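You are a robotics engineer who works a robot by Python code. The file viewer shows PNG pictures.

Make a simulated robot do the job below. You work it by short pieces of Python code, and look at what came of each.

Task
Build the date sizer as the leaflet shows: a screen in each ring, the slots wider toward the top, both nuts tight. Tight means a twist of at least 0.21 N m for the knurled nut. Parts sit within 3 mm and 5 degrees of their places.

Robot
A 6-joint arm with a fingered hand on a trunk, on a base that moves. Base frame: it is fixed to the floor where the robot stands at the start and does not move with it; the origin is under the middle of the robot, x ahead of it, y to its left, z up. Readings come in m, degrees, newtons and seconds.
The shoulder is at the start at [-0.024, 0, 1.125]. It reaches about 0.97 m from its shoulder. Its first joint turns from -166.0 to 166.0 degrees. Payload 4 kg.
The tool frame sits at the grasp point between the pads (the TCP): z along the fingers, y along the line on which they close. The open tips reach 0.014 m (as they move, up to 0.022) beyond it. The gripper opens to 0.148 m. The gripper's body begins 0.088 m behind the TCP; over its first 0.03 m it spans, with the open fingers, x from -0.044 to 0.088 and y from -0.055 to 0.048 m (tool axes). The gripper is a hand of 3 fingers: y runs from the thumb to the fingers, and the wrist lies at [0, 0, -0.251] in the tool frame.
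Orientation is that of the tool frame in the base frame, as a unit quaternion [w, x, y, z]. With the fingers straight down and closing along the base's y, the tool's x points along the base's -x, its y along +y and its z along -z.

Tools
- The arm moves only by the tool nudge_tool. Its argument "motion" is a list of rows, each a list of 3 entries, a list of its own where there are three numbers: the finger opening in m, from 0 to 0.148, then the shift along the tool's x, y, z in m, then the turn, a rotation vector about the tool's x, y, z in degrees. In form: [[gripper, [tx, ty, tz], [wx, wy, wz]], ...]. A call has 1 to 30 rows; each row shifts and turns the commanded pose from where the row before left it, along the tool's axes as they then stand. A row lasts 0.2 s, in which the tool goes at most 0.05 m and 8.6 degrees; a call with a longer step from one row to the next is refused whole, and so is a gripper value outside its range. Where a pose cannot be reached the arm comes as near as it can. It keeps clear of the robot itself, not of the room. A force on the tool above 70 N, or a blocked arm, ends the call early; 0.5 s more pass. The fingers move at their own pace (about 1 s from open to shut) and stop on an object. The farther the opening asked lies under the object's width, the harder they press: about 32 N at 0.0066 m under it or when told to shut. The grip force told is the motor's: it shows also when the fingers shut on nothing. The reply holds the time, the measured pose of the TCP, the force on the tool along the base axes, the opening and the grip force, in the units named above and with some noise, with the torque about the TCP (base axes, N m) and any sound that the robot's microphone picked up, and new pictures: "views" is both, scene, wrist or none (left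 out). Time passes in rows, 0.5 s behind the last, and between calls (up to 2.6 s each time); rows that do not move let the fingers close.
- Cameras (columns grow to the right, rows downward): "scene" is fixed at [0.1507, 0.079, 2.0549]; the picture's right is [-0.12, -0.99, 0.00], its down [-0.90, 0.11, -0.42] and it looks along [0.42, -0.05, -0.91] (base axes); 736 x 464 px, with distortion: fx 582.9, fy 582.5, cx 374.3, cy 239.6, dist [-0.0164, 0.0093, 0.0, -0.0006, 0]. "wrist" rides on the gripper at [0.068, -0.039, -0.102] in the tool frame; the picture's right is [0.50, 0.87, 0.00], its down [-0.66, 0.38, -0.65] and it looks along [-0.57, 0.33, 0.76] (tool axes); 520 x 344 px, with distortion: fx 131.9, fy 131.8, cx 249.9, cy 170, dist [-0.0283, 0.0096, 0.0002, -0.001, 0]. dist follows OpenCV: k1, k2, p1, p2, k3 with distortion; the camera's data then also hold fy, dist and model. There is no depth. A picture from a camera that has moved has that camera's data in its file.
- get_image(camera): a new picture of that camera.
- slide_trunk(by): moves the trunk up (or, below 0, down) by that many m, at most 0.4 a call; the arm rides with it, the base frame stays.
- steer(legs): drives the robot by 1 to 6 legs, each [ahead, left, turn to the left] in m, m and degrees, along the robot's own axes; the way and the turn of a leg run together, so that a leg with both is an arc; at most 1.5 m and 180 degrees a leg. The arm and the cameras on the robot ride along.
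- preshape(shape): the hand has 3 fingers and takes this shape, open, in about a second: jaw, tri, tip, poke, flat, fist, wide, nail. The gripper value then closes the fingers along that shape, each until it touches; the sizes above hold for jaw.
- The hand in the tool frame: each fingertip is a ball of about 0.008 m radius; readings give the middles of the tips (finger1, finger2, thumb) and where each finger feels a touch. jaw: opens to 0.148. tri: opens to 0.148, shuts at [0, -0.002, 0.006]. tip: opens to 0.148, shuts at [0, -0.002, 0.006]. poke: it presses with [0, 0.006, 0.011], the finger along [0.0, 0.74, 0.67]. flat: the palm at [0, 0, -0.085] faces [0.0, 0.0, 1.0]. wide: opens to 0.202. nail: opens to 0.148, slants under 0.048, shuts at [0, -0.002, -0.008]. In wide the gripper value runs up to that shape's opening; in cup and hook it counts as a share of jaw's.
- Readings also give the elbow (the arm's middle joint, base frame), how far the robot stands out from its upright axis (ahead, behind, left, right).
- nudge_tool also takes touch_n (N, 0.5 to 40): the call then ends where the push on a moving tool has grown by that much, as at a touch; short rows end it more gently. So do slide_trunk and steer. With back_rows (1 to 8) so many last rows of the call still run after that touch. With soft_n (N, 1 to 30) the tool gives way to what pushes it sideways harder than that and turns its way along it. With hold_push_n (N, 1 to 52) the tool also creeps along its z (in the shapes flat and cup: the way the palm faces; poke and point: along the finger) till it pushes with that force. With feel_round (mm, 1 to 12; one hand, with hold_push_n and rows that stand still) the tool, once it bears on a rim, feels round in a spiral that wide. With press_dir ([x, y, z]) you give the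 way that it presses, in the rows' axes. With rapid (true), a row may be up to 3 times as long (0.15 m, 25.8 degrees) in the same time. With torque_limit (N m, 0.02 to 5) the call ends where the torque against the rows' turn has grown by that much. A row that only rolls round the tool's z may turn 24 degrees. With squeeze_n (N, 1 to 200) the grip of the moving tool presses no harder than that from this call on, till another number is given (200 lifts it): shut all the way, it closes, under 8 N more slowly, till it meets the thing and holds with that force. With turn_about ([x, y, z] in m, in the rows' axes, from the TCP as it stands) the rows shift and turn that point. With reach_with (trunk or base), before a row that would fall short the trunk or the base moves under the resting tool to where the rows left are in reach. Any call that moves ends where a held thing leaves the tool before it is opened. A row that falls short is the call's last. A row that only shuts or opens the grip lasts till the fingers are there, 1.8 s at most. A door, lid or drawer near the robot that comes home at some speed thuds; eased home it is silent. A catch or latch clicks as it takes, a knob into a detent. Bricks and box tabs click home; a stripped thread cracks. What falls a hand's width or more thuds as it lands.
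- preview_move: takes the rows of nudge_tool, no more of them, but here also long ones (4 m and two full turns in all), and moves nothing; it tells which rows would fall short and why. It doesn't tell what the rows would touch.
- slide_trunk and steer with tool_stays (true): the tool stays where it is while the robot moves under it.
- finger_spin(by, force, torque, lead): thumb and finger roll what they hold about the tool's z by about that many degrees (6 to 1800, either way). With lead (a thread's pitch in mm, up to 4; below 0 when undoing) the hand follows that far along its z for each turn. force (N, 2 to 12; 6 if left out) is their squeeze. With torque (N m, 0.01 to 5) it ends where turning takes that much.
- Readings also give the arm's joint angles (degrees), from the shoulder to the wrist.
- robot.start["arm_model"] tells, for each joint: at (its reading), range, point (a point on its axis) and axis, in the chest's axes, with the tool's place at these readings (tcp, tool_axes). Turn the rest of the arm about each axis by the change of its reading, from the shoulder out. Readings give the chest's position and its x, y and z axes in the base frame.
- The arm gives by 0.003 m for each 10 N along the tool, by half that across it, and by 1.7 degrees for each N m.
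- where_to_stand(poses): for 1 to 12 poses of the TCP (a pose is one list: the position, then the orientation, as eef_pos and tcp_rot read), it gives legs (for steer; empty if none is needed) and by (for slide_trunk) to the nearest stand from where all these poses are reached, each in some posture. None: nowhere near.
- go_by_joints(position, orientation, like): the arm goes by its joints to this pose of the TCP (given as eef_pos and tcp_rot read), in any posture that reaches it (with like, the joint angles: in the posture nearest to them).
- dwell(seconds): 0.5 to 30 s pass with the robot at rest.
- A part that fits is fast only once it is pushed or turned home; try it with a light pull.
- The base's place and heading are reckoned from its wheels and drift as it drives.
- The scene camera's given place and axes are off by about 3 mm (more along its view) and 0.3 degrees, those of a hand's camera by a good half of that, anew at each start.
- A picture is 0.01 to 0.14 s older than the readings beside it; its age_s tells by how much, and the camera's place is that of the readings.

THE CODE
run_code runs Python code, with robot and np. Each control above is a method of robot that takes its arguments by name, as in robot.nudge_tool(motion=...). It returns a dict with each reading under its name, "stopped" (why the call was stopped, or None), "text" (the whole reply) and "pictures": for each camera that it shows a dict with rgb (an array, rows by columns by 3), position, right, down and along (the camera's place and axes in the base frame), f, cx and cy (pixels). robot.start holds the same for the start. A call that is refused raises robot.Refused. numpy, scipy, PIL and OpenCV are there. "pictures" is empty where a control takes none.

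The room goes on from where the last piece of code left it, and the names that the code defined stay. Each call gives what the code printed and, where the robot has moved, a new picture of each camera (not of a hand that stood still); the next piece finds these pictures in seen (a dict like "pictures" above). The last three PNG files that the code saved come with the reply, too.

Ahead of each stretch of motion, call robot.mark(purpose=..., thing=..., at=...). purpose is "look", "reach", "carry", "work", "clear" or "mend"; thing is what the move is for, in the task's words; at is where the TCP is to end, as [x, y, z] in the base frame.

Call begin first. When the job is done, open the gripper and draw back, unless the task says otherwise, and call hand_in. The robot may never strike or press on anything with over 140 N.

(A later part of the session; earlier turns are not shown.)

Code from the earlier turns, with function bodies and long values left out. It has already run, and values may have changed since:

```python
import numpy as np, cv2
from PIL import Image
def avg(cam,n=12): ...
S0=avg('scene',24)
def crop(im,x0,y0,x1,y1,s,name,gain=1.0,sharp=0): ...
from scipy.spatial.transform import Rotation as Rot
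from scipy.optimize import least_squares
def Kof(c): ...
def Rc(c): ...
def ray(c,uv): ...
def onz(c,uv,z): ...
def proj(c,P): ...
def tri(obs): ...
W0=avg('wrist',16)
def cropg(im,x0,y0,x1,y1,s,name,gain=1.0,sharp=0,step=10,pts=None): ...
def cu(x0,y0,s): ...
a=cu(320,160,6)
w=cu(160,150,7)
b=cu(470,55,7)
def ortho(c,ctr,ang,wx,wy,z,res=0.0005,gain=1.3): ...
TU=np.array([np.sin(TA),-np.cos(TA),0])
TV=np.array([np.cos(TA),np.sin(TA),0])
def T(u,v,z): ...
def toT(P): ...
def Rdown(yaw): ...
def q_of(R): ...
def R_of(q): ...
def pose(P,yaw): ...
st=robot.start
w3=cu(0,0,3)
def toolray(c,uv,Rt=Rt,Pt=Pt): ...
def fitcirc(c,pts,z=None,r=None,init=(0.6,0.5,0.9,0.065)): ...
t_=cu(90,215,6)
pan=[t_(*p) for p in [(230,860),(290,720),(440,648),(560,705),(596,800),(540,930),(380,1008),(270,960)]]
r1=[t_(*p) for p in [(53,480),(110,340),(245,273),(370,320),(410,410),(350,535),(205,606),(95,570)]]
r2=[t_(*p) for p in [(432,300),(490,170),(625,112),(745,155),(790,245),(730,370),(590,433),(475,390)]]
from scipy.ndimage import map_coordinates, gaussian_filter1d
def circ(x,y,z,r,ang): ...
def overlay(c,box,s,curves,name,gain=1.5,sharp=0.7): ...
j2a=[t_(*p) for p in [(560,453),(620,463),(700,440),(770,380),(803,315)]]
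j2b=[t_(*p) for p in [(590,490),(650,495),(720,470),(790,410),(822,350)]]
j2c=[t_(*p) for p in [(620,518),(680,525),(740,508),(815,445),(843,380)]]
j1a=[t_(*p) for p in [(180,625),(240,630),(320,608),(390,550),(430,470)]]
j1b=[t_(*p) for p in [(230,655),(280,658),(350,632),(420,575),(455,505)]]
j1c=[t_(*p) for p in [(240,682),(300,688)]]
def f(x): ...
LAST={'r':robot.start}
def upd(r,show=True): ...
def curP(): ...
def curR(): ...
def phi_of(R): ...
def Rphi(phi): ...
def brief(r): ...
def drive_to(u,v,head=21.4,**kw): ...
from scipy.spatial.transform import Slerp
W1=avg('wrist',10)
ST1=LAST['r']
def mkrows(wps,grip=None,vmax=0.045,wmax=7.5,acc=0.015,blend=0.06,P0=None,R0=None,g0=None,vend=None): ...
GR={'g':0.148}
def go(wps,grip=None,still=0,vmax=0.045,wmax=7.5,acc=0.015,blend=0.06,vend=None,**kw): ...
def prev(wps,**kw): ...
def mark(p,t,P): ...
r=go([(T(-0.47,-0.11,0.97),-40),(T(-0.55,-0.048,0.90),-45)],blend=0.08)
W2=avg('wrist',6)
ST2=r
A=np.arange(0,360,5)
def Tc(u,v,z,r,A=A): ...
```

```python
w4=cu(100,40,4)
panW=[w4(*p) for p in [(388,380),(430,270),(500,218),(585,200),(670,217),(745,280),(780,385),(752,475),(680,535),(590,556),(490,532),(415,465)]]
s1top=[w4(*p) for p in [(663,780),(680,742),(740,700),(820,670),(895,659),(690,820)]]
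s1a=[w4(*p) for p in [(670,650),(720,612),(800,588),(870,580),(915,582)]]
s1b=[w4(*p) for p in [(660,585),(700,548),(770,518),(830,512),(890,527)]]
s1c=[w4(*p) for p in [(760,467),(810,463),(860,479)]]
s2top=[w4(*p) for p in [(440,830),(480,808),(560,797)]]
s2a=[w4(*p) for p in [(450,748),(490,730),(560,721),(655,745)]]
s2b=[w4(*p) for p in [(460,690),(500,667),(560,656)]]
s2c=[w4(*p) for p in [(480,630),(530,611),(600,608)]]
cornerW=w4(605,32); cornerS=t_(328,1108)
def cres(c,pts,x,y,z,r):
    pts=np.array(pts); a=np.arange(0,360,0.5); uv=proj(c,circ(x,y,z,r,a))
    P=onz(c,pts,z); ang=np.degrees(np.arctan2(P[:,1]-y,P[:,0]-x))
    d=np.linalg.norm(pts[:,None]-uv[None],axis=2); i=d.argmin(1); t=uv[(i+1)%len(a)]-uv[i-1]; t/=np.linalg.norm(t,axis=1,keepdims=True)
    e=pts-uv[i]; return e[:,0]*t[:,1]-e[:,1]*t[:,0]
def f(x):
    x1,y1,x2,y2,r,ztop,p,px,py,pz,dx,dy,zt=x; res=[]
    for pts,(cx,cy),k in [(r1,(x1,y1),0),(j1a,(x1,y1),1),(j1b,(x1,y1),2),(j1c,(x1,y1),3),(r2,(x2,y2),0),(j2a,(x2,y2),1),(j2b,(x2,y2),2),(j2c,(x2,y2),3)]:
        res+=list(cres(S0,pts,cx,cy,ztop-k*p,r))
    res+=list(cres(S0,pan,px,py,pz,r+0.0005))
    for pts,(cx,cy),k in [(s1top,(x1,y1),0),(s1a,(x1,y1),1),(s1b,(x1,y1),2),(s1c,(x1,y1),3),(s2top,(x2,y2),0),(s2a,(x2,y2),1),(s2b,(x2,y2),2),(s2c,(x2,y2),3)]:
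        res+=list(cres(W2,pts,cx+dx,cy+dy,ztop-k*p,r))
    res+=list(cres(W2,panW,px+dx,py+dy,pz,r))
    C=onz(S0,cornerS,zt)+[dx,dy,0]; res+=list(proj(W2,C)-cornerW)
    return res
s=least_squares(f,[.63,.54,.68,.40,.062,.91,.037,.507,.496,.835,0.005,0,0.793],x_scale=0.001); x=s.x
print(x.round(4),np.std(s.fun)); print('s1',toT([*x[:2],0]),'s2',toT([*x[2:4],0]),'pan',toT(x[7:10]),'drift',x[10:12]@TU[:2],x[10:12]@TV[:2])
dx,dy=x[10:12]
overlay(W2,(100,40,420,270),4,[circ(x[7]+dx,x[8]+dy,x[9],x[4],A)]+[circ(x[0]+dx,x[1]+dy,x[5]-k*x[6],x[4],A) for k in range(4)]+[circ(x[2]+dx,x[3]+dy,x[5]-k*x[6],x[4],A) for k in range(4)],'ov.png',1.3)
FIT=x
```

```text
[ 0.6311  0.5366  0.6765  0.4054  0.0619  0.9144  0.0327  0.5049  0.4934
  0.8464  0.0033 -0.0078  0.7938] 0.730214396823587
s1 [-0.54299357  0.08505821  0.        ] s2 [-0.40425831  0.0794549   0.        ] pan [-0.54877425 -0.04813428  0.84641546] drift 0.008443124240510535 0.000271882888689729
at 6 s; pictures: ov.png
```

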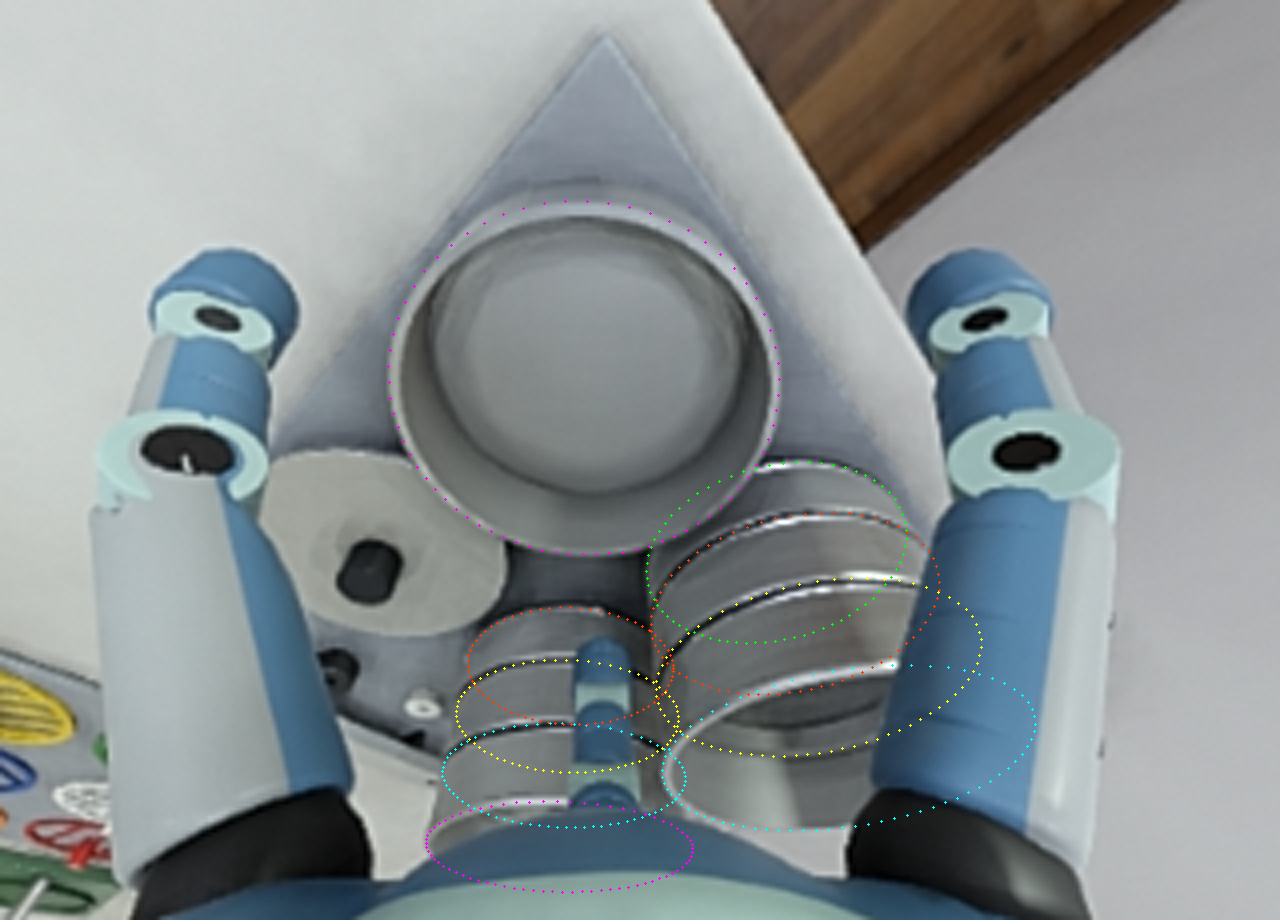

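```python
def tips(r=None):
    r=r or LAST['r']; t=np.array(r['fingertips'],float)
    s=least_squares(lambda x:np.hypot(t[:,0]-x[0],t[:,1]-x[1])-x[2],[0,0,0.05]); 
    return s.x, t
def hold(g,n=1,**kw):
    r=upd(robot.nudge_tool(motion=[[g,[0,0,0],[0,0,0]]]*n,**kw)); GR['g']=g; return r
tgt=T(-0.5404,-0.048,0.837)
mark('reach','pan',tgt)
r=go([(tgt+[0,0,0.035],-45),(tgt,-45)],vmax=0.02,acc=0.01,blend=0.015)
W3=avg('wrist',4)
r=hold(0.10,squeeze_n=18)
print(tips()); print(r['text'])
W4=avg('wrist',4); ST4=r
overlay(W3,(100,20,420,270),4,[Tc(-.5404,-.048,.846,.0619)],'ov.png',1.3)
```

```text
t 7.0 stop None | T [-0.5381 -0.0459  0.8368] phi -45.4 tilt [-0.15  0.17] F [-0.1, -0.4, 0.3] M [0.02, 0.0, -0.02] gap 0.148 grip 0.0
    joints allow a turn about the tool's z of [150.0, -190.0]
t 8.3 stop None | T [-0.5379 -0.0462  0.8371] phi -45.3 tilt [-0.25 -0.07] F [-0.6, 0.4, 0.2] M [-0.03, 0.07, -0.03] gap 0.1195 grip 17.8
    mean force [-0.04, -0.01, 0.17]
    touch [[0.0533, 0.0314, 0.0067], [-0.0527, 0.029, 0.0055], [0.0012, -0.0624, 0.0015]]
    joints allow a turn about the tool's z of [150.0, -190.0]
(array([ 0.00178359, -0.00167644,  0.06743988]), array([[ 0.0592,  0.0337,  0.0064],
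       [-0.0571,  0.0312,  0.0061],
       [ 0.0003, -0.0691,  0.0063]]))
time: 8.3
eef_pos: [0.5107, 0.484, 0.8371]
tcp_rot: [-0.002, 0.453, 0.891, 0.001]
contact_force: [-0.6, 0.4, 0.2]
mean force: [-0.04, -0.01, 0.17]
moment: [-0.03, 0.07, -0.03]
finger_gap: 0.1195
grasp_force: 17.8
shape: jaw
fingertips: [[0.0592, 0.0337, 0.0064], [-0.0571, 0.0312, 0.0061], [0.0003, -0.0691, 0.0063]]
touch: [[0.0533, 0.0314, 0.0067], [-0.0527, 0.029, 0.0055], [0.0012, -0.0624, 0.0015]]
joint angles: [-32.4, 49.6, 0.0, 78.4, -5.4, 45.6, 20.5]
elbow: [0.3578, 0.2551, 1.3032]
joints allow a turn about the tool's z of: [150.0, -190.0]
trunk travel left (down, up): [-0.275, 0.042]
robot x, y, heading: [0.1706, 0.0106, 20.6]
stands out: [0.551, 0.278, 0.408, 0.26]
chest position: [0.1183, -0.0101, 1.1304]
chest axes: [[0.9286, 0.3469, -0.1322], [-0.3499, 0.9368, 0.0], [0.1238, 0.0462, 0.9912]]
at 8 s; pictures: scene, wrist, ov.png
```

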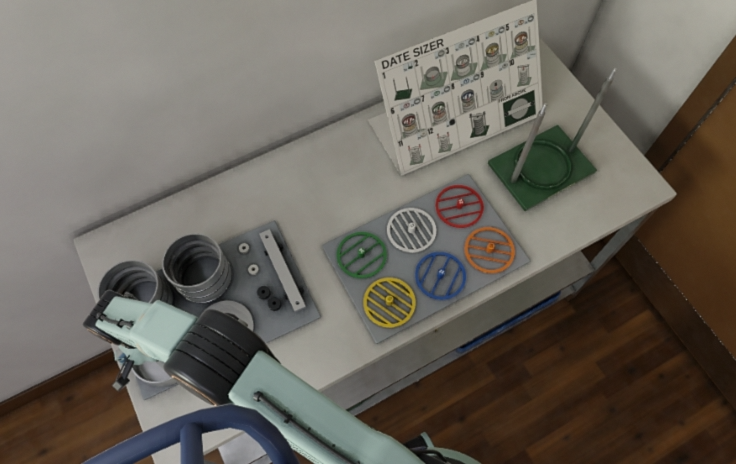

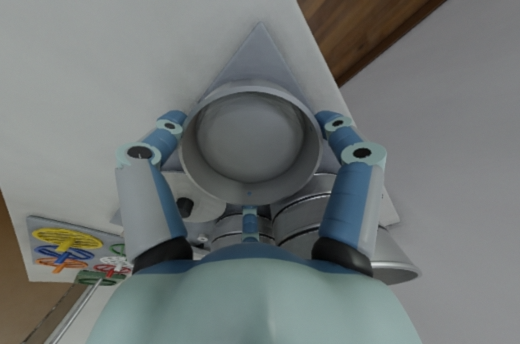

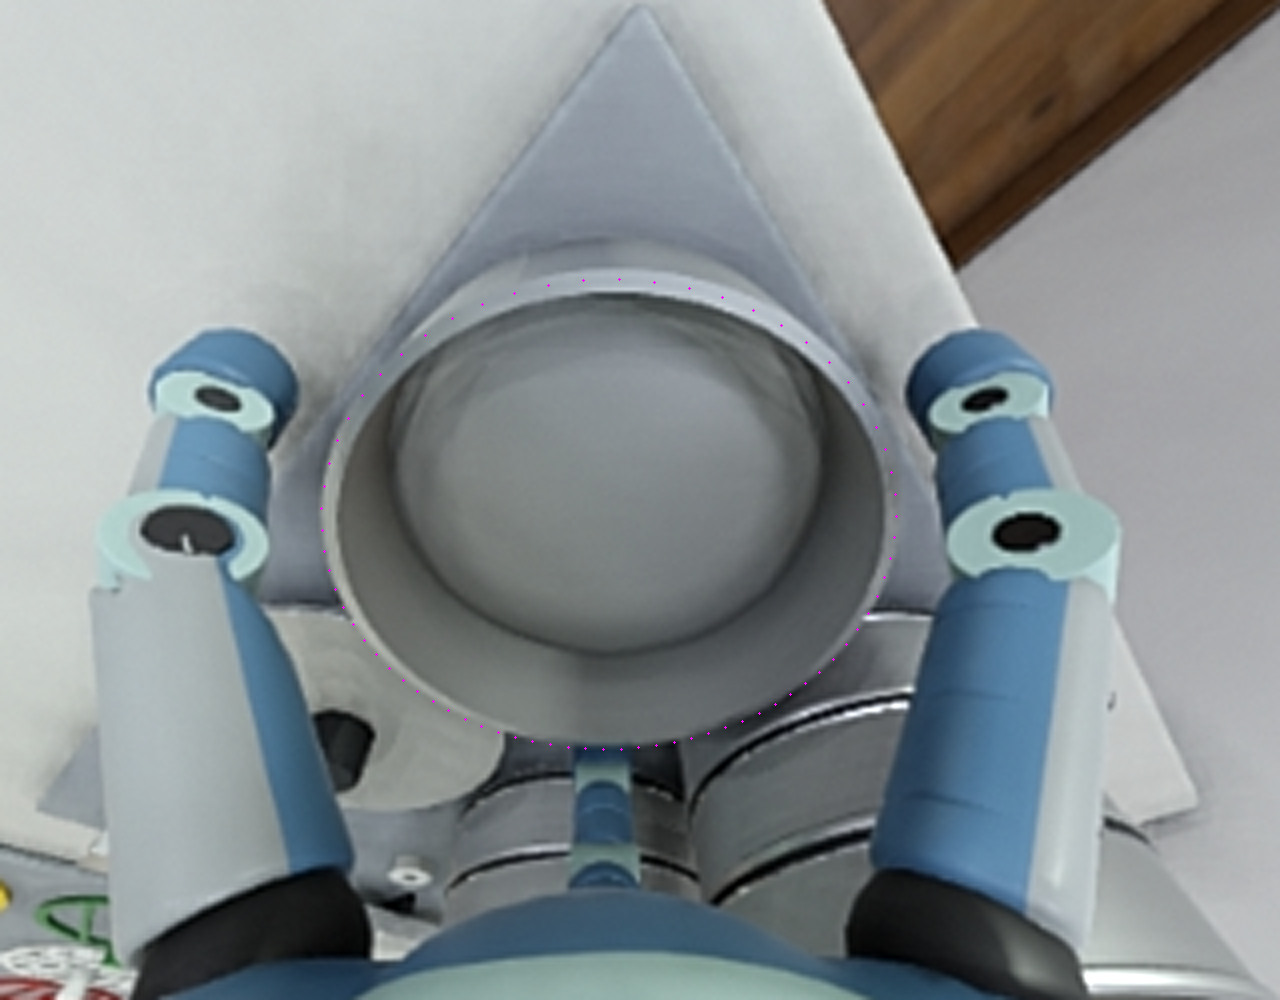

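```python
print('cam pos W2 vs reading',W2['position'],ST2['eef_pos'],np.array(ST2['eef_pos'])+R_of(ST2['tcp_rot']).apply([.068,-.039,-.102]))
print(W3['position'],W4['position'],np.array(ST4['eef_pos'])+R_of(ST4['tcp_rot']).apply([.068,-.039,-.102]))
P=toT(curP())
wp=[(T(P[0],P[1]-0.003,0.875),-45),(T(-0.45,-0.12,1.0),-38),(T(0.015,-0.05,1.18),0)]
prev(wp)
mark('carry','pan',T(0.462,-0.04,0.85))
r=go(wp,grip=0.10,blend=0.1)
print(tips())
r=drive_to(0.225,-0.54,head=21.0)
print(r['joint angles'])
W5=avg('wrist',6); ST5=r
```

```text
cam pos W2 vs reading [0.4313 0.5258 0.9977] [0.5019, 0.4956, 0.8974] [0.4302298  0.52727598 0.99942458]
[0.4374 0.515  0.9381] [0.4374 0.5149 0.9385] [0.43939434 0.51559614 0.93940439]
18 every row is in reach
fingertips at the last pose, as now bent (base frame): [[0.654, 0.009, 1.176], [0.768, -0.011, 1.177], [0.697, -0.102, 1.175]]
t 12.4 stop None | T [ 0.0167 -0.0517  1.1811] phi 0.1 tilt [ 0.16 -0.2 ] F [0.1, -0.1, -2.2] M [0.03, 0.02, 0.02] gap 0.1198 grip 17.8
    touch [[0.0567, 0.0308, 0.0049], [-0.052, 0.0287, 0.0068], [0.0014, -0.0639, -0.0013]]
    joints allow a turn about the tool's z of [260.0, -80.0]
(array([ 0.00242117, -0.00212385,  0.06700973]), array([[ 0.0605,  0.0313,  0.0062],
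       [-0.0556,  0.0314,  0.0069],
       [ 0.0003, -0.0691,  0.0063]]))
t 17.4 stop None | T [ 0.4569 -0.054   1.1808] phi 1.1 tilt [ 0.1  -0.05] F [-0.1, 0.6, -1.7] M [0.0, 0.0, -0.03] gap 0.12 grip 18.4
    touch [[0.0544, 0.0302, 0.0059], [-0.0517, 0.029, 0.0068], [0.001, -0.064, -0.0007]]
leg [ 0.    -0.446  0.4  ] robot T [ 0.2309 -0.5424  0.    ] 21.7 out [0.57, 0.278, 0.335, 0.304]
[25.8, 21.8, 0.0, 68.1, 3.2, 83.1, -87.0]
at 17 s; pictures: scene, wrist
```

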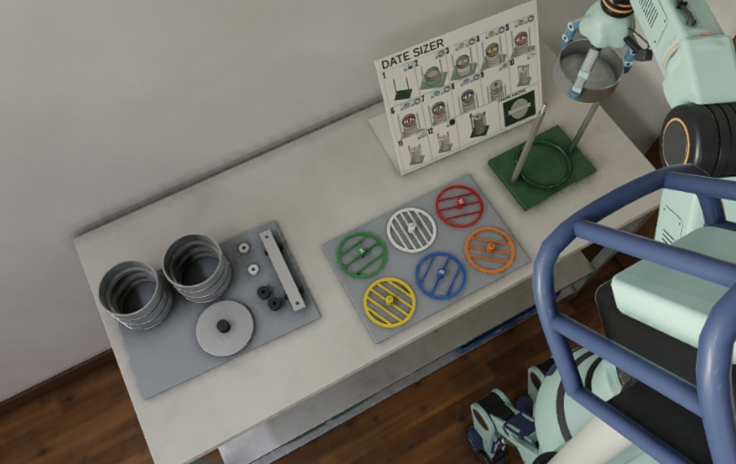

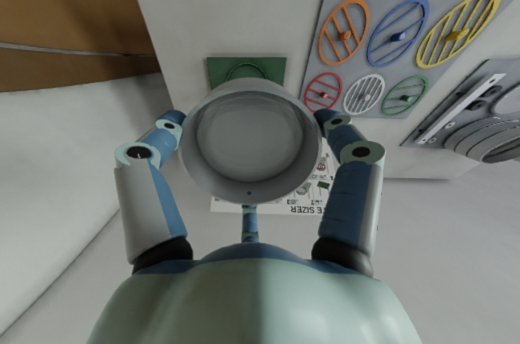

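```python
S5=avg('scene',6)
SC={'orange':a(1018,541),'blue':a(725,694),'yellow':a(418,856),'white':a(550,421),'red':a(838,277),'green':a(252,571)}
for k,v in SC.items(): print(k,toT(onz(S0,v,0.80)).round(4))
def seg(P,Q,n=20): return np.linspace(P,Q,n)
cs=[onz(S0,uv,0.803) for uv in (b(128,748),b(613,490),b(890,803),b(390,1080))]
print([toT(c).round(4) for c in cs])
bc=np.mean(cs,0)
curves=[np.vstack([seg(cs[i],cs[(i+1)%4]) for i in range(4)]),circ(bc[0],bc[1],0.81,0.067,A)]+[np.vstack([circ(*onz(S0,v,0.80),0.059,np.arange(0,360,10)) for v in SC.values()])]
overlay(W5,(190,0,500,135),5,curves,'ov.png',1.5)
cropg(W5['f32'],195,45,300,100,12,'c1.png',2.2,0.7)
cropg(S5['f32'],520,0,680,130,8,'c2.png',1.5,0.7)
```

```text
orange [ 0.2104 -0.1722  0.8   ]
blue [ 0.0759 -0.1722  0.8   ]
yellow [-0.0597 -0.1729  0.8   ]
white [ 0.0753 -0.0391  0.8   ]
red [ 0.2108 -0.0388  0.8   ]
green [-0.0596 -0.0397  0.8   ]
[array([0.3407, 0.0331, 0.803 ]), array([0.5624, 0.0416, 0.803 ]), array([ 0.5689, -0.1172,  0.803 ]), array([ 0.3461, -0.124 ,  0.803 ])]
at 17 s; pictures: ov.png, c1.png, c2.png
```

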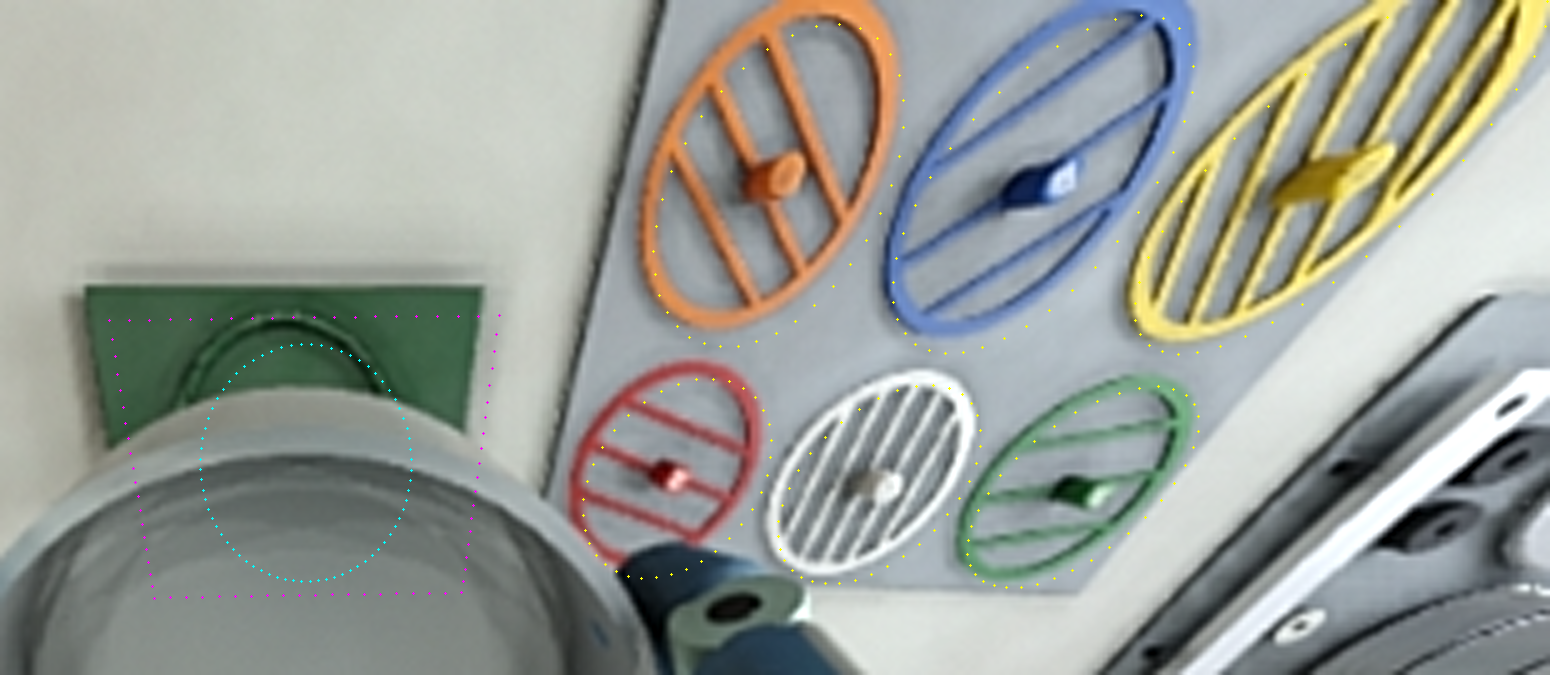

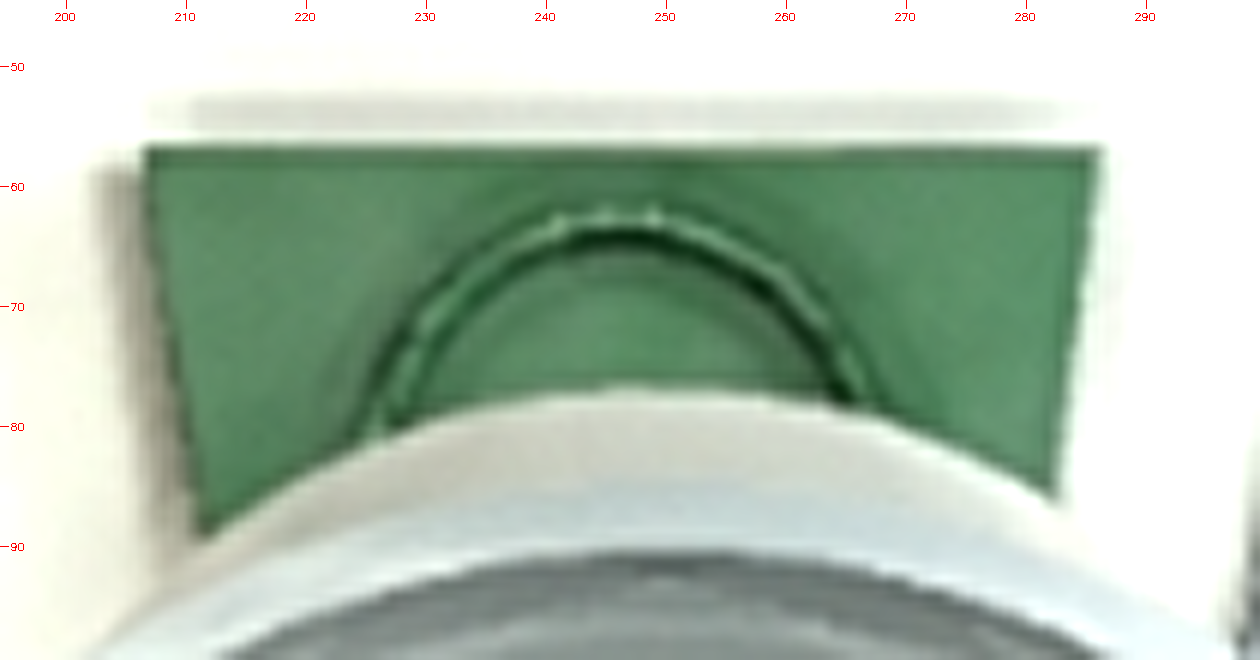

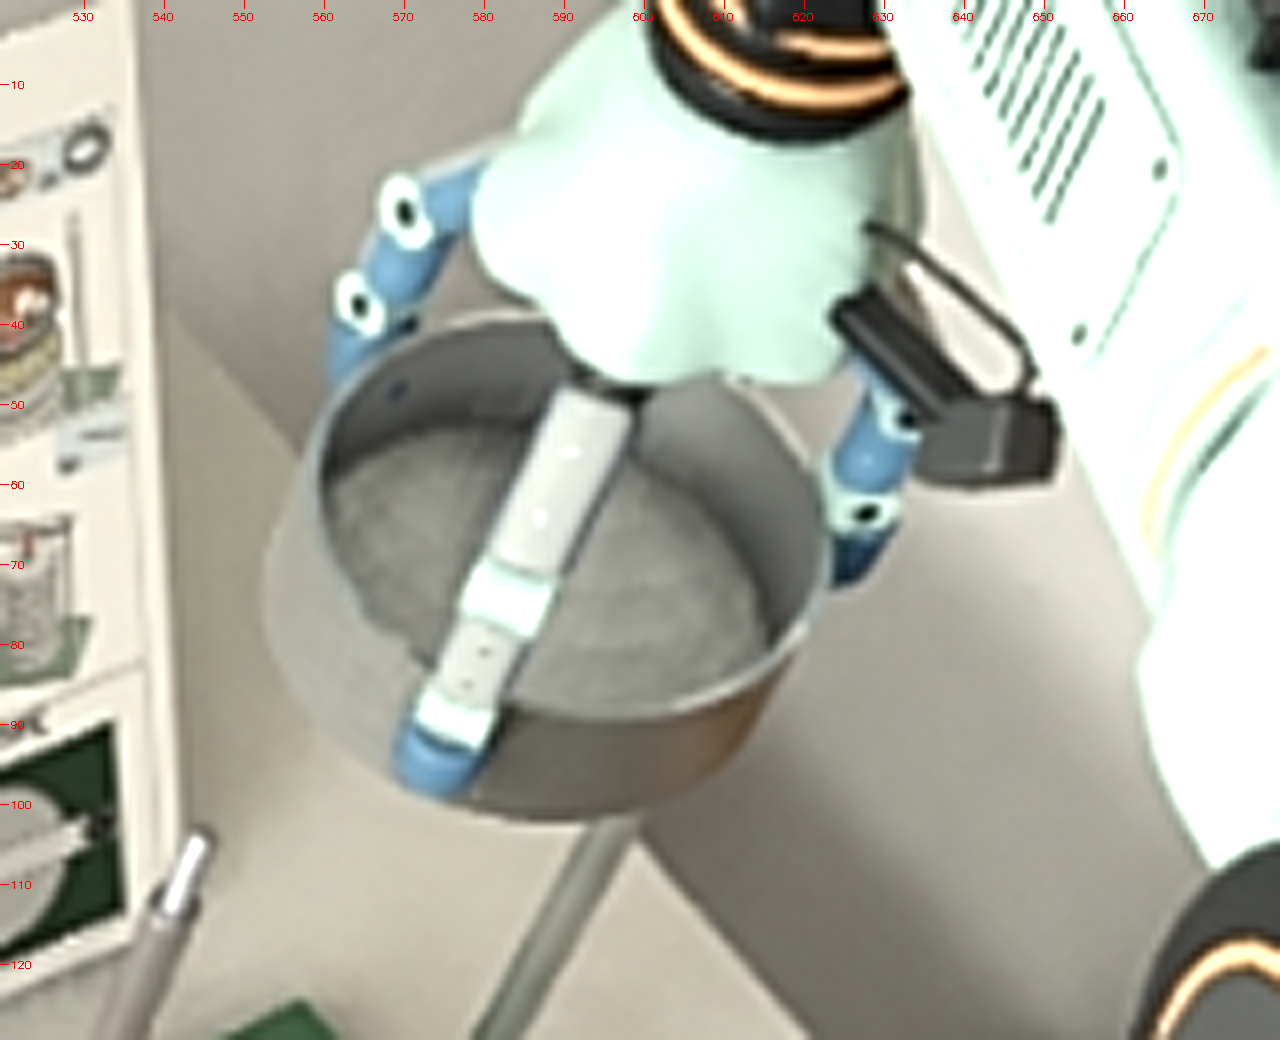

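```python
def gray(c,w=(0.3,0.4,0.3)):
    src=c['f32'] if 'f32' in c else c['rgb'].astype(np.float32); return src@np.array(w,np.float32)
def edges(c,P,Pn,half=3.0,sign=0,img=None,thr=4.0,sig=0.6):
    """P model points, Pn points slightly off along the 3D normal. returns the edge pixel, image normal, strength"""
    src=(c['f32'] if 'f32' in c else c['rgb'].astype(np.float32)) if img is None else img
    if src.ndim==2: src=src[...,None]
    uv=proj(c,P); t=proj(c,Pn)-uv; t/=np.linalg.norm(t,axis=1,keepdims=True); n=np.c_[t[:,1],-t[:,0]]
    s=np.arange(-half-1.5,half+1.5001,0.1); X=uv[:,None]+s[None,:,None]*n[:,None]
    prof=np.stack([map_coordinates(src[...,k],[X[...,1],X[...,0]],order=3,mode='nearest') for k in range(src.shape[2])],-1)
    g=gaussian_filter1d(prof,sig*10,axis=1,order=1)*10
    m=np.linalg.norm(g,axis=2)/np.sqrt(src.shape[2]) if sign==0 else sign*g.mean(2)
    m[:,np.abs(s)>half]=-1e9; i=m.argmax(1); st_=m[np.arange(len(i)),i]
    ok=(st_>thr)&(np.abs(s[i])<half-0.11)&(uv[:,0]>2)&(uv[:,1]>2)&(uv[:,0]<src.shape[1]-3)&(uv[:,1]<src.shape[0]-3)
    return uv+s[i][:,None]*n,n,ok
# point BA first
m5=cu(190,0,5); c12=cu(195,45,12)
def w1p(X,Y): return (199-(X+.5)/6+.5, 259-(Y+.5)/6+.5)
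obs={ # name: {view:(uv)}
'kn_orange':{'S':a(1026,515),'W5':m5(790,170),'W1':w1p(243,977),'W0':w(252,254)},
'kn_blue':{'S':a(731,669),'W5':m5(1063,175),'W0':w(471,278)},
'kn_red':{'S':a(846,247),'W5':m5(676,477),'W0':w(270,380)},
'kn_white':{'S':a(553,394),'W5':m5(887,485)},
'kn_green':{'S':a(251,544),'W5':m5(1100,493)},
'kn_yellow':{'S':a(419,832),'W5':m5(1367,163),'W0':w(688,298)},
'mat_nr':{'S':a(1265,603),'W0':w(125,130),'W1':w1p(393,1283)},
'mat_fl':{'S':a(12,512),'W0':w(724,440),'W5':m5(1078,595)},
'mat_nl':{'S':a(343,1100),'W0':w(820,200)},
'tray_nr':{'S':t_(1388,608),'W0':w(888,326),'W5':m5(1492,293)},
'pl_nl':{'S':b(390,1078),'W1':w1p(575,1062),'W5':c12(1102,146)},
'pl_fl':{'S':b(128,746),'W1':w1p(528,747)},
'pl_nr':{'S':b(890,803),'W5':c12(143,146)},
'rodR':{'S':b(1015,98),'W0':w3(165,833)},
'rodL':{'S':b(527,346),'W0':w3(371,831)},
'leaf':{'S':a(488,95),'W0':w(403,460),'W1':w1p(137,528)},
}
cams={'S':S0,'W0':W0,'W1':W1,'W5':W5}
names=list(obs)
def drift(P,d,piv):  # world -> odometry
    P=np.array(P,float); R=Rot.from_euler('z',d[2],degrees=True); return R.apply(P-piv)+piv+d[0]*TU+d[1]*TV
X0=[tri([(cams[v],uv) for v,uv in obs[n].items()])[0] for n in names]
piv={'W1':T(0,-0.2,0),'W5':T(0.46,-0.05,0)}
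def campert(c,d):
    c2=dict(c); R=Rc(c); R2=Rot.from_rotvec(np.radians(d[3:6])).as_matrix()@R
    c2['right'],c2['down'],c2['along']=R2; c2['position']=np.array(c['position'])+R.T@d[:3]; return c2
def f(x,show=False):
    X=x[:3*len(names)].reshape(-1,3); y=x[3*len(names):]; D={'W1':y[0:3],'W5':y[3:6]}; ds=y[6:12]; dw=y[12:18]; res=[]
    cc={v:campert(c,ds if v=='S' else dw) for v,c in cams.items()}
    for i,n in enumerate(names):
        for v,uv in obs[n].items():
            P=drift(X[i],D[v],piv[v]) if v in D else X[i]; e=proj(cc[v],P)-uv; res+=list(e/0.35)
            if show and np.abs(e).max()>0.5: print('  res',n,v,e.round(2))
    kz=X[:6,2]; res+=list((kz-kz.mean())/0.0005); mz=X[6:10,2]; res+=list((mz-mz.mean())/0.0005); pz=X[10:13,2]; res+=list((pz-pz.mean())/0.0005); res.append((X[13,2]-X[14,2])/0.0005)
    res+=list(ds/np.array([.003,.003,.005,.3,.3,.3]))+list(dw/np.array([.0017,.0017,.003,.17,.17,.17]))
    return np.array(res)
x0=np.r_[np.ravel(X0),np.zeros(18)]
s=least_squares(f,x0,x_scale='jac',loss='soft_l1'); f(s.x,True)
X=s.x[:3*len(names)].reshape(-1,3); y=s.x[3*len(names):]
for n,P in zip(names,X): print(n,toT(P).round(4))
print('drift1',y[:3].round(4),'drift5',y[3:6].round(4),'scene',y[6:12].round(4),'wrist',y[12:].round(4),np.std(s.fun))
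MAP=dict(zip(names,X)); DS=y[6:12]; DW=y[12:18]; D5=y[3:6]
SC0=campert(S0,DS)
for n,uv in dict(c1=b(128,746),c2=b(613,490),c3=b(890,803),c4=b(390,1078),r1=b(303,885),r2=b(703,673)).items(): print(n,toT(onz(SC0,uv,X[10:13,2].mean())).round(4))
bc=(MAP['rodL']+MAP['rodR'])/2; print('centre by rods (odo)',toT(drift(bc,D5,piv['W5'])),'by plate',toT(drift((MAP['pl_fl']+MAP['pl_nr'])/2,D5,piv['W5'])))
```

```text
res mat_fl W5 [-0.03 -0.53]
  res pl_fl W1 [ 0.28 -0.87]
kn_orange [ 0.2113 -0.1715  0.8242]
kn_blue [ 0.0777 -0.172   0.8241]
kn_red [ 0.2132 -0.0379  0.8239]
kn_white [ 0.0769 -0.0386  0.8239]
kn_green [-0.0583 -0.0392  0.8241]
kn_yellow [-0.058  -0.1726  0.8241]
mat_nr [ 0.2838 -0.2401  0.7963]
mat_fl [-0.1291  0.0302  0.7962]
mat_nl [-0.1279 -0.2415  0.7961]
tray_nr [-0.2087 -0.1274  0.7961]
pl_nl [ 0.3475 -0.124   0.8035]
pl_fl [0.3429 0.0347 0.8037]
pl_nr [ 0.5702 -0.1169  0.8037]
rodR [ 0.542  -0.0413  1.1132]
rodL [ 0.3603 -0.0468  1.1131]
leaf [0.1304 0.1063 0.7957]
drift1 [ 0.0048  0.0029 -1.1525] drift5 [ 0.0103 -0.012  -0.7208] scene [ 0.0011  0.0003 -0.002  -0.0251  0.0036  0.0668] wrist [ 1.000e-04  2.000e-04  1.100e-03  1.609e-01  8.300e-03 -4.010e-02] 0.5470938993827349
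c1 [0.3424 0.0339 0.8036]
c2 [0.564  0.0419 0.8036]
c3 [ 0.5707 -0.117   0.8036]
c4 [ 0.348  -0.1234  0.8036]
r1 [ 0.3652 -0.0446  0.8036]
r2 [ 0.5447 -0.0399  0.8036]
centre by rods (odo) [ 0.46148499 -0.05597912  1.1131265 ] by plate [ 0.46691973 -0.05307108  0.80370752]
at 17 s; pictures: none, as the robot has not moved
```

```python
for W,S in [(W0,st),(W1,ST1),(W2,ST2),(W4,ST4),(W5,ST5)]:
    R=R_of(S['tcp_rot']); off=R.inv().apply(np.array(W['position'])-np.array(S['eef_pos'])); Rk=R.inv()*Rot.from_matrix(Rc(W).T)
    print(off.round(4),Rk.as_rotvec(degrees=True).round(2),W['age_s'])
```

```text
[ 0.0685 -0.0409 -0.1023] [-36.97 -21.27  57.3 ] 0.042
[ 0.0682 -0.0405 -0.0997] [-36.82 -21.41  57.27] 0.041
[ 0.0662 -0.039  -0.1003] [-36.99 -21.43  57.3 ] 0.039
[ 0.0686 -0.041  -0.1011] [-36.97 -21.43  57.44] 0.034
[ 0.0678 -0.0383 -0.1021] [-36.97 -21.46  57.38] 0.047
at 17 s; pictures: none, as the robot has not moved
```

```python
for i in range(4):
    r=robot.get_image(camera='wrist'); p=r['pictures']['wrist']; print(p['position'],p['along'],p['right'],r['taken'])
print(W5['position'],seen['wrist']['position'],ST5['eef_pos'])
```

```text
[ 0.7942 -0.4741  1.283 ] [ 0.6052  0.2479 -0.7566] [-0.3823  0.924  -0.0031] 
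[ 0.7942 -0.4741  1.283 ] [ 0.6052  0.2479 -0.7566] [-0.3823  0.924  -0.0031] 
[ 0.7942 -0.4741  1.283 ] [ 0.6052  0.2479 -0.7566] [-0.3823  0.924  -0.0031] 
[ 0.7942 -0.4741  1.283 ] [ 0.6052  0.2479 -0.7566] [-0.3823  0.924  -0.0031] 
[ 0.7942 -0.4741  1.283 ] [ 0.7942 -0.4741  1.283 ] [0.8664, -0.4451, 1.1808]
at 17 s; pictures: none, as the robot has not moved
```

```python
COFF=np.array([0.0685,-0.041,-0.1017]); CROT=Rot.from_rotvec(np.radians([-36.97,-21.38,57.36]))
def tool_of(c):
    R=Rot.from_matrix(Rc(c).T)*CROT.inv(); return np.array(c['position'])-R.apply(COFF),R
POSE={}
def sync(c=None):
    c=c or robot.get_image(camera='wrist')['pictures']['wrist']; POSE['P'],POSE['R']=tool_of(c); return c
def curP(): return POSE['P'].copy()
def curR(): return POSE['R']
def look(n=4,show=True):
    c=avg('wrist',n); sync(c); c['P'],c['R']=curP(),curR(); c['st']=LAST['r']
    z=curR().apply([0,0,1])
    if show: print('settled T',toT(curP()).round(4),'phi %.1f'%phi_of(curR()),'tilt',np.degrees([z@TU,z@TV]).round(2))
    return c
def go(wps,grip=None,still=0,vmax=0.045,wmax=7.5,acc=0.015,blend=0.06,vend=None,**kw):
    sync()
    rows=mkrows(wps,grip,vmax,wmax,acc,blend,vend=vend); rows+= [[rows[-1][0],[0,0,0],[0,0,0]]]*still
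    while rows:
        part,rows=rows[:30],rows[30:]
        r=upd(robot.nudge_tool(motion=part,**kw)); GR['g']=part[-1][0]
        if r['stopped']: break
    return r
def brief(r):
    R=R_of(r['tcp_rot']); z=R.apply([0,0,1])
    print('t %.1f'%r['time'],'stop',r['stopped'],'| T',toT(r['eef_pos']).round(4),'phi %.1f'%phi_of(R),'tilt',np.degrees([z@TU,z@TV]).round(2),'F',r['contact_force'],'M',r['moment'],'gap',r['finger_gap'],'grip',r['grasp_force'])
    for k,v in r.items():
        if k not in ('stopped','text','time','eef_pos','tcp_rot','contact_force','moment','finger_gap','grasp_force','shape','fingertips','joint angles','elbow','trunk travel left (down, up)','robot x, y, heading','stands out','chest position','chest axes','pictures','arm_model',"joints allow a turn about the tool's z of"): print('   ',k,v)
mark('carry','pan',T(0.466,-0.0505,0.846))
r=go([(T(0.466,-0.0505,1.15),1),(T(0.466,-0.0505,0.90),1)],vmax=0.03,acc=0.01,blend=0.02)
W6=look(6); S6=avg('scene',4)
Image.fromarray(np.rot90(np.clip(cv2.resize(W6['f32'],None,fx=3,fy=3,interpolation=cv2.INTER_CUBIC)*1.5,0,255).astype(np.uint8),2).copy()).save('w.png')
cropg(S6['f32'],470,70,630,220,7,'c2.png',1.5,0.7)
```

```text
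t 20.3 stop None | T [ 0.4674 -0.0505  0.8987] phi 1.1 tilt [ 0.1  -0.05] F [0.4, 0.3, -1.5] M [0.01, 0.0, -0.01] gap 0.1201 grip 18.3
    touch [[0.0551, 0.0293, 0.0061], [-0.053, 0.0281, 0.0069], [0.0009, -0.0633, -0.0024]]
settled T [ 0.465  -0.0498  0.8992] phi 1.1 tilt [0.13 0.05]
at 20 s; pictures: scene, wrist, w.png, c2.png
```

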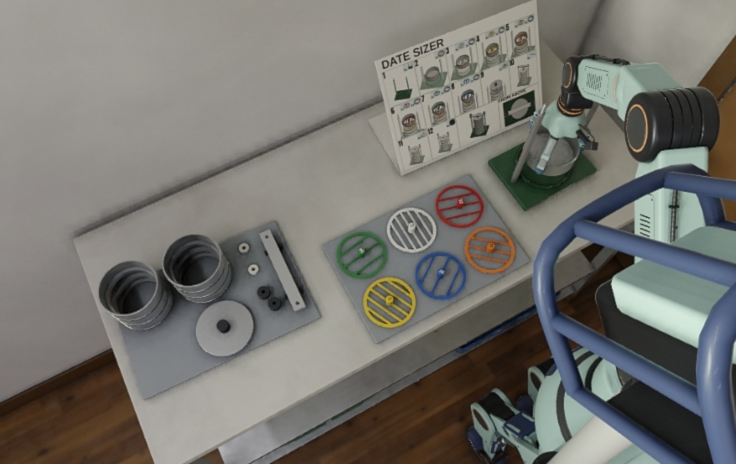

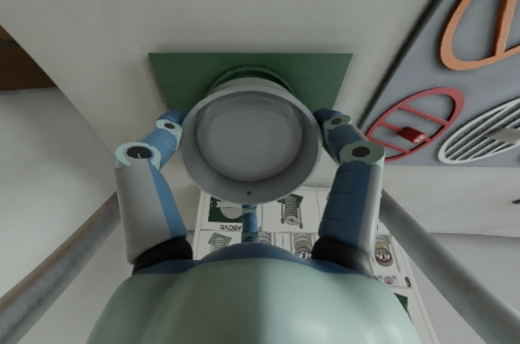

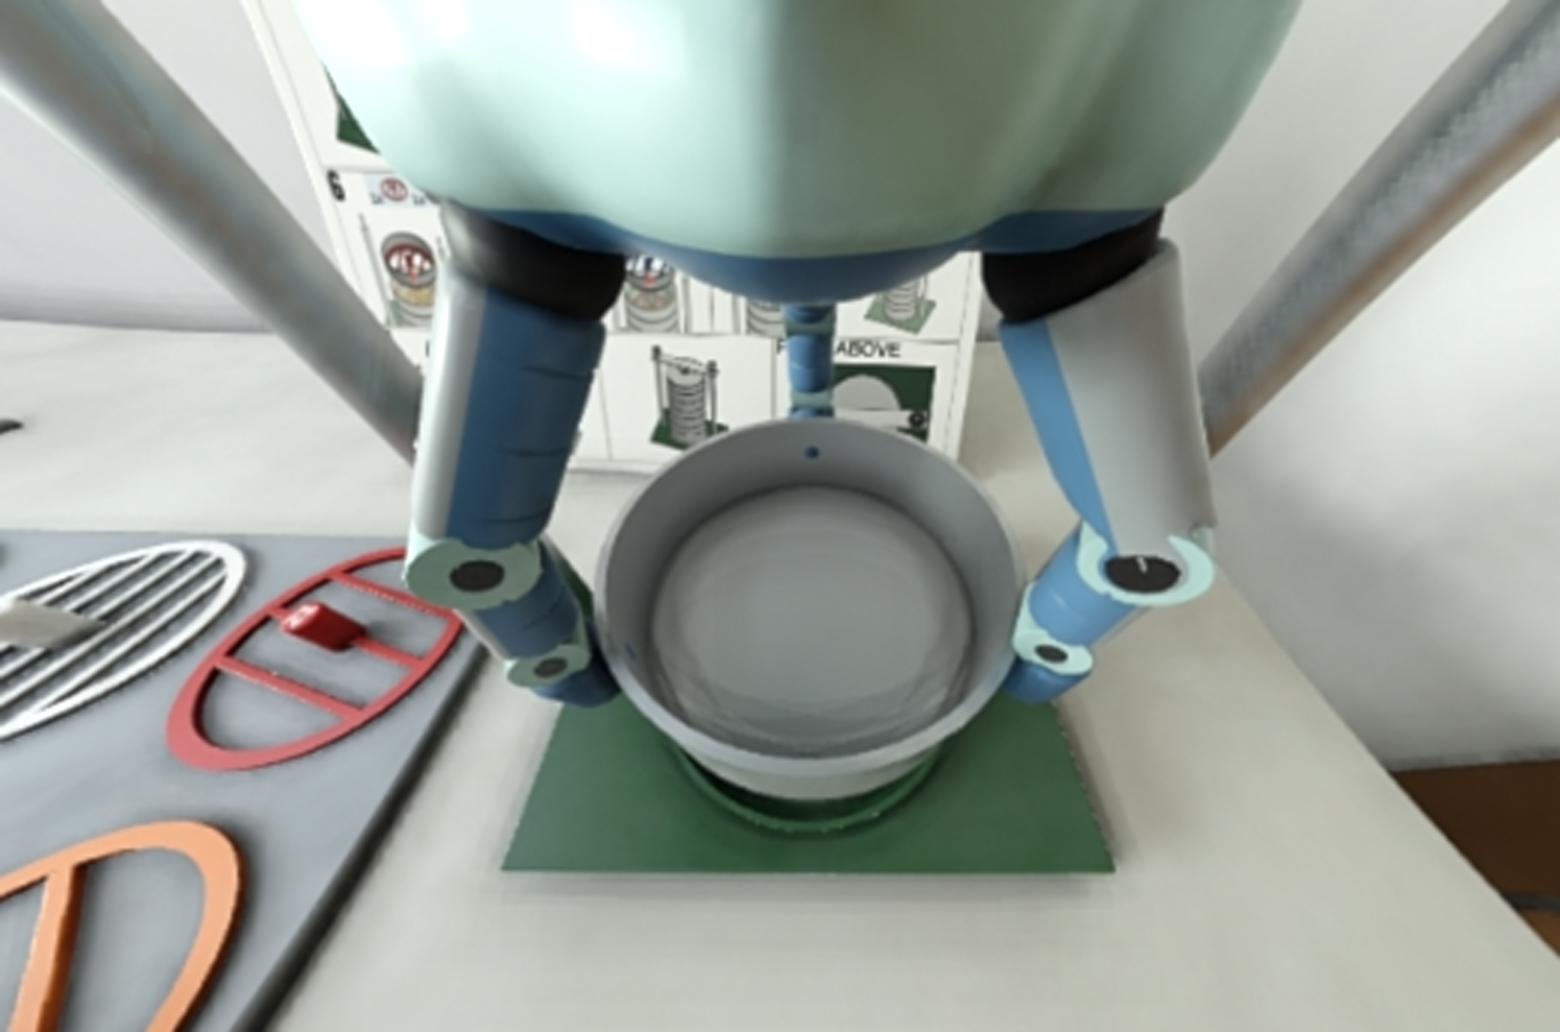

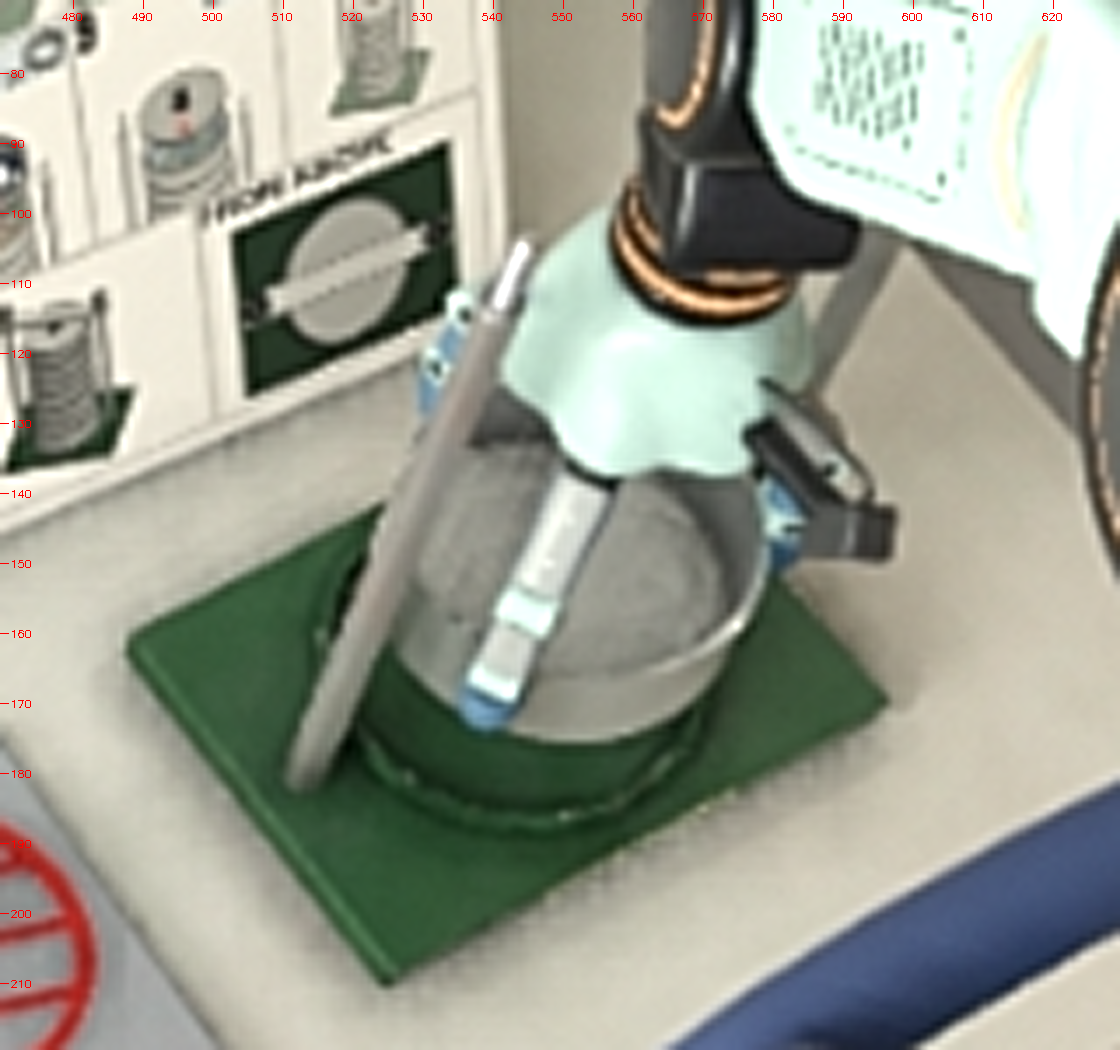

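```python
def CW(c): return campert(c,DW)
def circ3(C,nrm,r,ang):
    nrm=np.array(nrm,float)/np.linalg.norm(nrm); e1=TU-nrm*(TU@nrm); e1/=np.linalg.norm(e1); e2=np.cross(nrm,e1); a=np.radians(ang)
    return np.array(C)+r*(np.cos(a)[:,None]*e1+np.sin(a)[:,None]*e2)
def fit_edges(c,model,x0,prior,halfs=(3,2,1.2),verbose=True,img=None,thr=3.0):
    """model(x)-> list of (P,Pn,sign). prior(x)->residuals"""
    x=np.array(x0,float)
    for h in halfs:
        M=model(x); E=[edges(c,P,Pn,h,sg,img,thr) for P,Pn,sg in M]
        def f(y):
            res=[((proj(c,P)-e)*n).sum(1)[ok]/0.25 for (P,Pn,sg),(e,n,ok) in zip(model(y),E)]
            return np.concatenate(res+[np.array(prior(y),float)])
        s=least_squares(f,x,x_scale='jac',loss='cauchy'); x=s.x
    if verbose:
        print('  edges',[(int(ok.sum()),len(ok),round(float(np.median(np.abs(((proj(c,P)-e)*n).sum(1)[ok]))),2) if ok.any() else None) for (P,Pn,sg),(e,n,ok) in zip(model(x),E)])
    return x,E
def cedge(C,r,ang,sg=0,nrm=(0,0,1)): ang=np.array(ang,float); return (circ3(C,nrm,r,ang),circ3(C,nrm,r,ang+0.5),sg)
def ledge(P,Q,n=20,sg=0): X=np.linspace(P,Q,n); return (X,X+(np.array(Q)-P)*0.01,sg)
def rodedges(c,xy,r,z0,z1,n=15):
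    d=np.array([xy[0],xy[1],0])-np.array([*c['position'][:2],0]); D=np.linalg.norm(d); d/=D; p=np.array([-d[1],d[0],0]); out=[]
    for s_ in (1,-1):
        o=np.array([xy[0],xy[1],0])+s_*p*r*np.sqrt(1-(r/D)**2)-d*r*r/D; out.append(ledge(o+[0,0,z0],o+[0,0,z1],n))
    return out
c=CW(W6); tp,_=tips(); Cp=W6['P']+W6['R'].apply([tp[0],tp[1],-0.009]); print('pan centre by tips',toT(Cp).round(4))
def mpan(x):
    C=T(*x[:3]); nrm=np.array([0,0,1])+x[3]*TU+x[4]*TV
    return [cedge(C,x[5],np.r_[20:80:4,100:165:4,235:305:4],0,nrm),cedge(C,x[6],np.r_[200:340:4],0,nrm)]
x,E=fit_edges(c,mpan,[*toT(Cp),0,0,0.0625,0.059],lambda x:[(x[5]-0.0625)/0.0001,x[3]/0.02,x[4]/0.02]); print('pan',x.round(4)); XP=x
def basefr(x):
    C=T(x[0],x[1],0); a=np.radians(x[2]); eu=TU*np.cos(a)+TV*np.sin(a); ev=-TU*np.sin(a)+TV*np.cos(a); return C,eu,ev
def mbase(x):
    C,eu,ev=basefr(x); hw,hd,z,rs,rr=x[3:8]; Z=np.array([0,0,z])
    nl=C-hw*eu-hd*ev+Z; nr=C+hw*eu-hd*ev+Z
    return [ledge(nl+0.005*eu,nr-0.005*eu,30),ledge(nl+0.004*ev,nl+0.05*ev,15),ledge(nr+0.004*ev,nr+0.05*ev,15)]+rodedges(c,(C-rs*eu)[:2],rr,0.962,1.015)+rodedges(c,(C+rs*eu)[:2],rr,0.962,1.015)
x,E2=fit_edges(c,mbase,[0.466,-0.0535,1.1,0.1113,0.0795,0.8036,0.09,0.006],lambda x:[(x[3]-0.1113)/0.0007,(x[4]-0.0795)/0.0007,(x[5]-0.8036)/0.002,(x[6]-0.09)/0.0007,(x[7]-0.006)/0.002],halfs=(5,3,2,1.2)); print('base',x.round(4)); XB=x
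overlay(c,(0,30,520,344),3,[m[0] for m in mpan(XP)+mbase(XB)]+[Tc(XB[0],XB[1],0.81,0.065)],'ov.png',1.5)
overlay(c,(190,45,310,110),10,[Tc(XB[0],XB[1],0.81,0.064,np.arange(0,360,2)),Tc(XB[0],XB[1],0.81,0.069,np.arange(0,360,2)),Tc(XP[0],XP[1],XP[2]-0.05,0.0625,np.arange(0,360,2))],'ov2.png',2.5)
```

```text
pan centre by tips [ 0.4663 -0.0525  0.9082]
  edges [(38, 50, 0.19), (27, 35, 0.12)]
pan [ 0.4664 -0.0535  0.9065 -0.022   0.0146  0.0625  0.0594]
  edges [(30, 30, 0.09), (15, 15, 0.09), (7, 15, 0.63), (8, 15, 0.26), (11, 15, 0.07), (11, 15, 0.14), (8, 15, 0.04)]
base [ 0.4654 -0.0532  1.0271  0.1115  0.0796  0.8102  0.0899  0.0069]
at 20 s; pictures: ov.png, ov2.png
```

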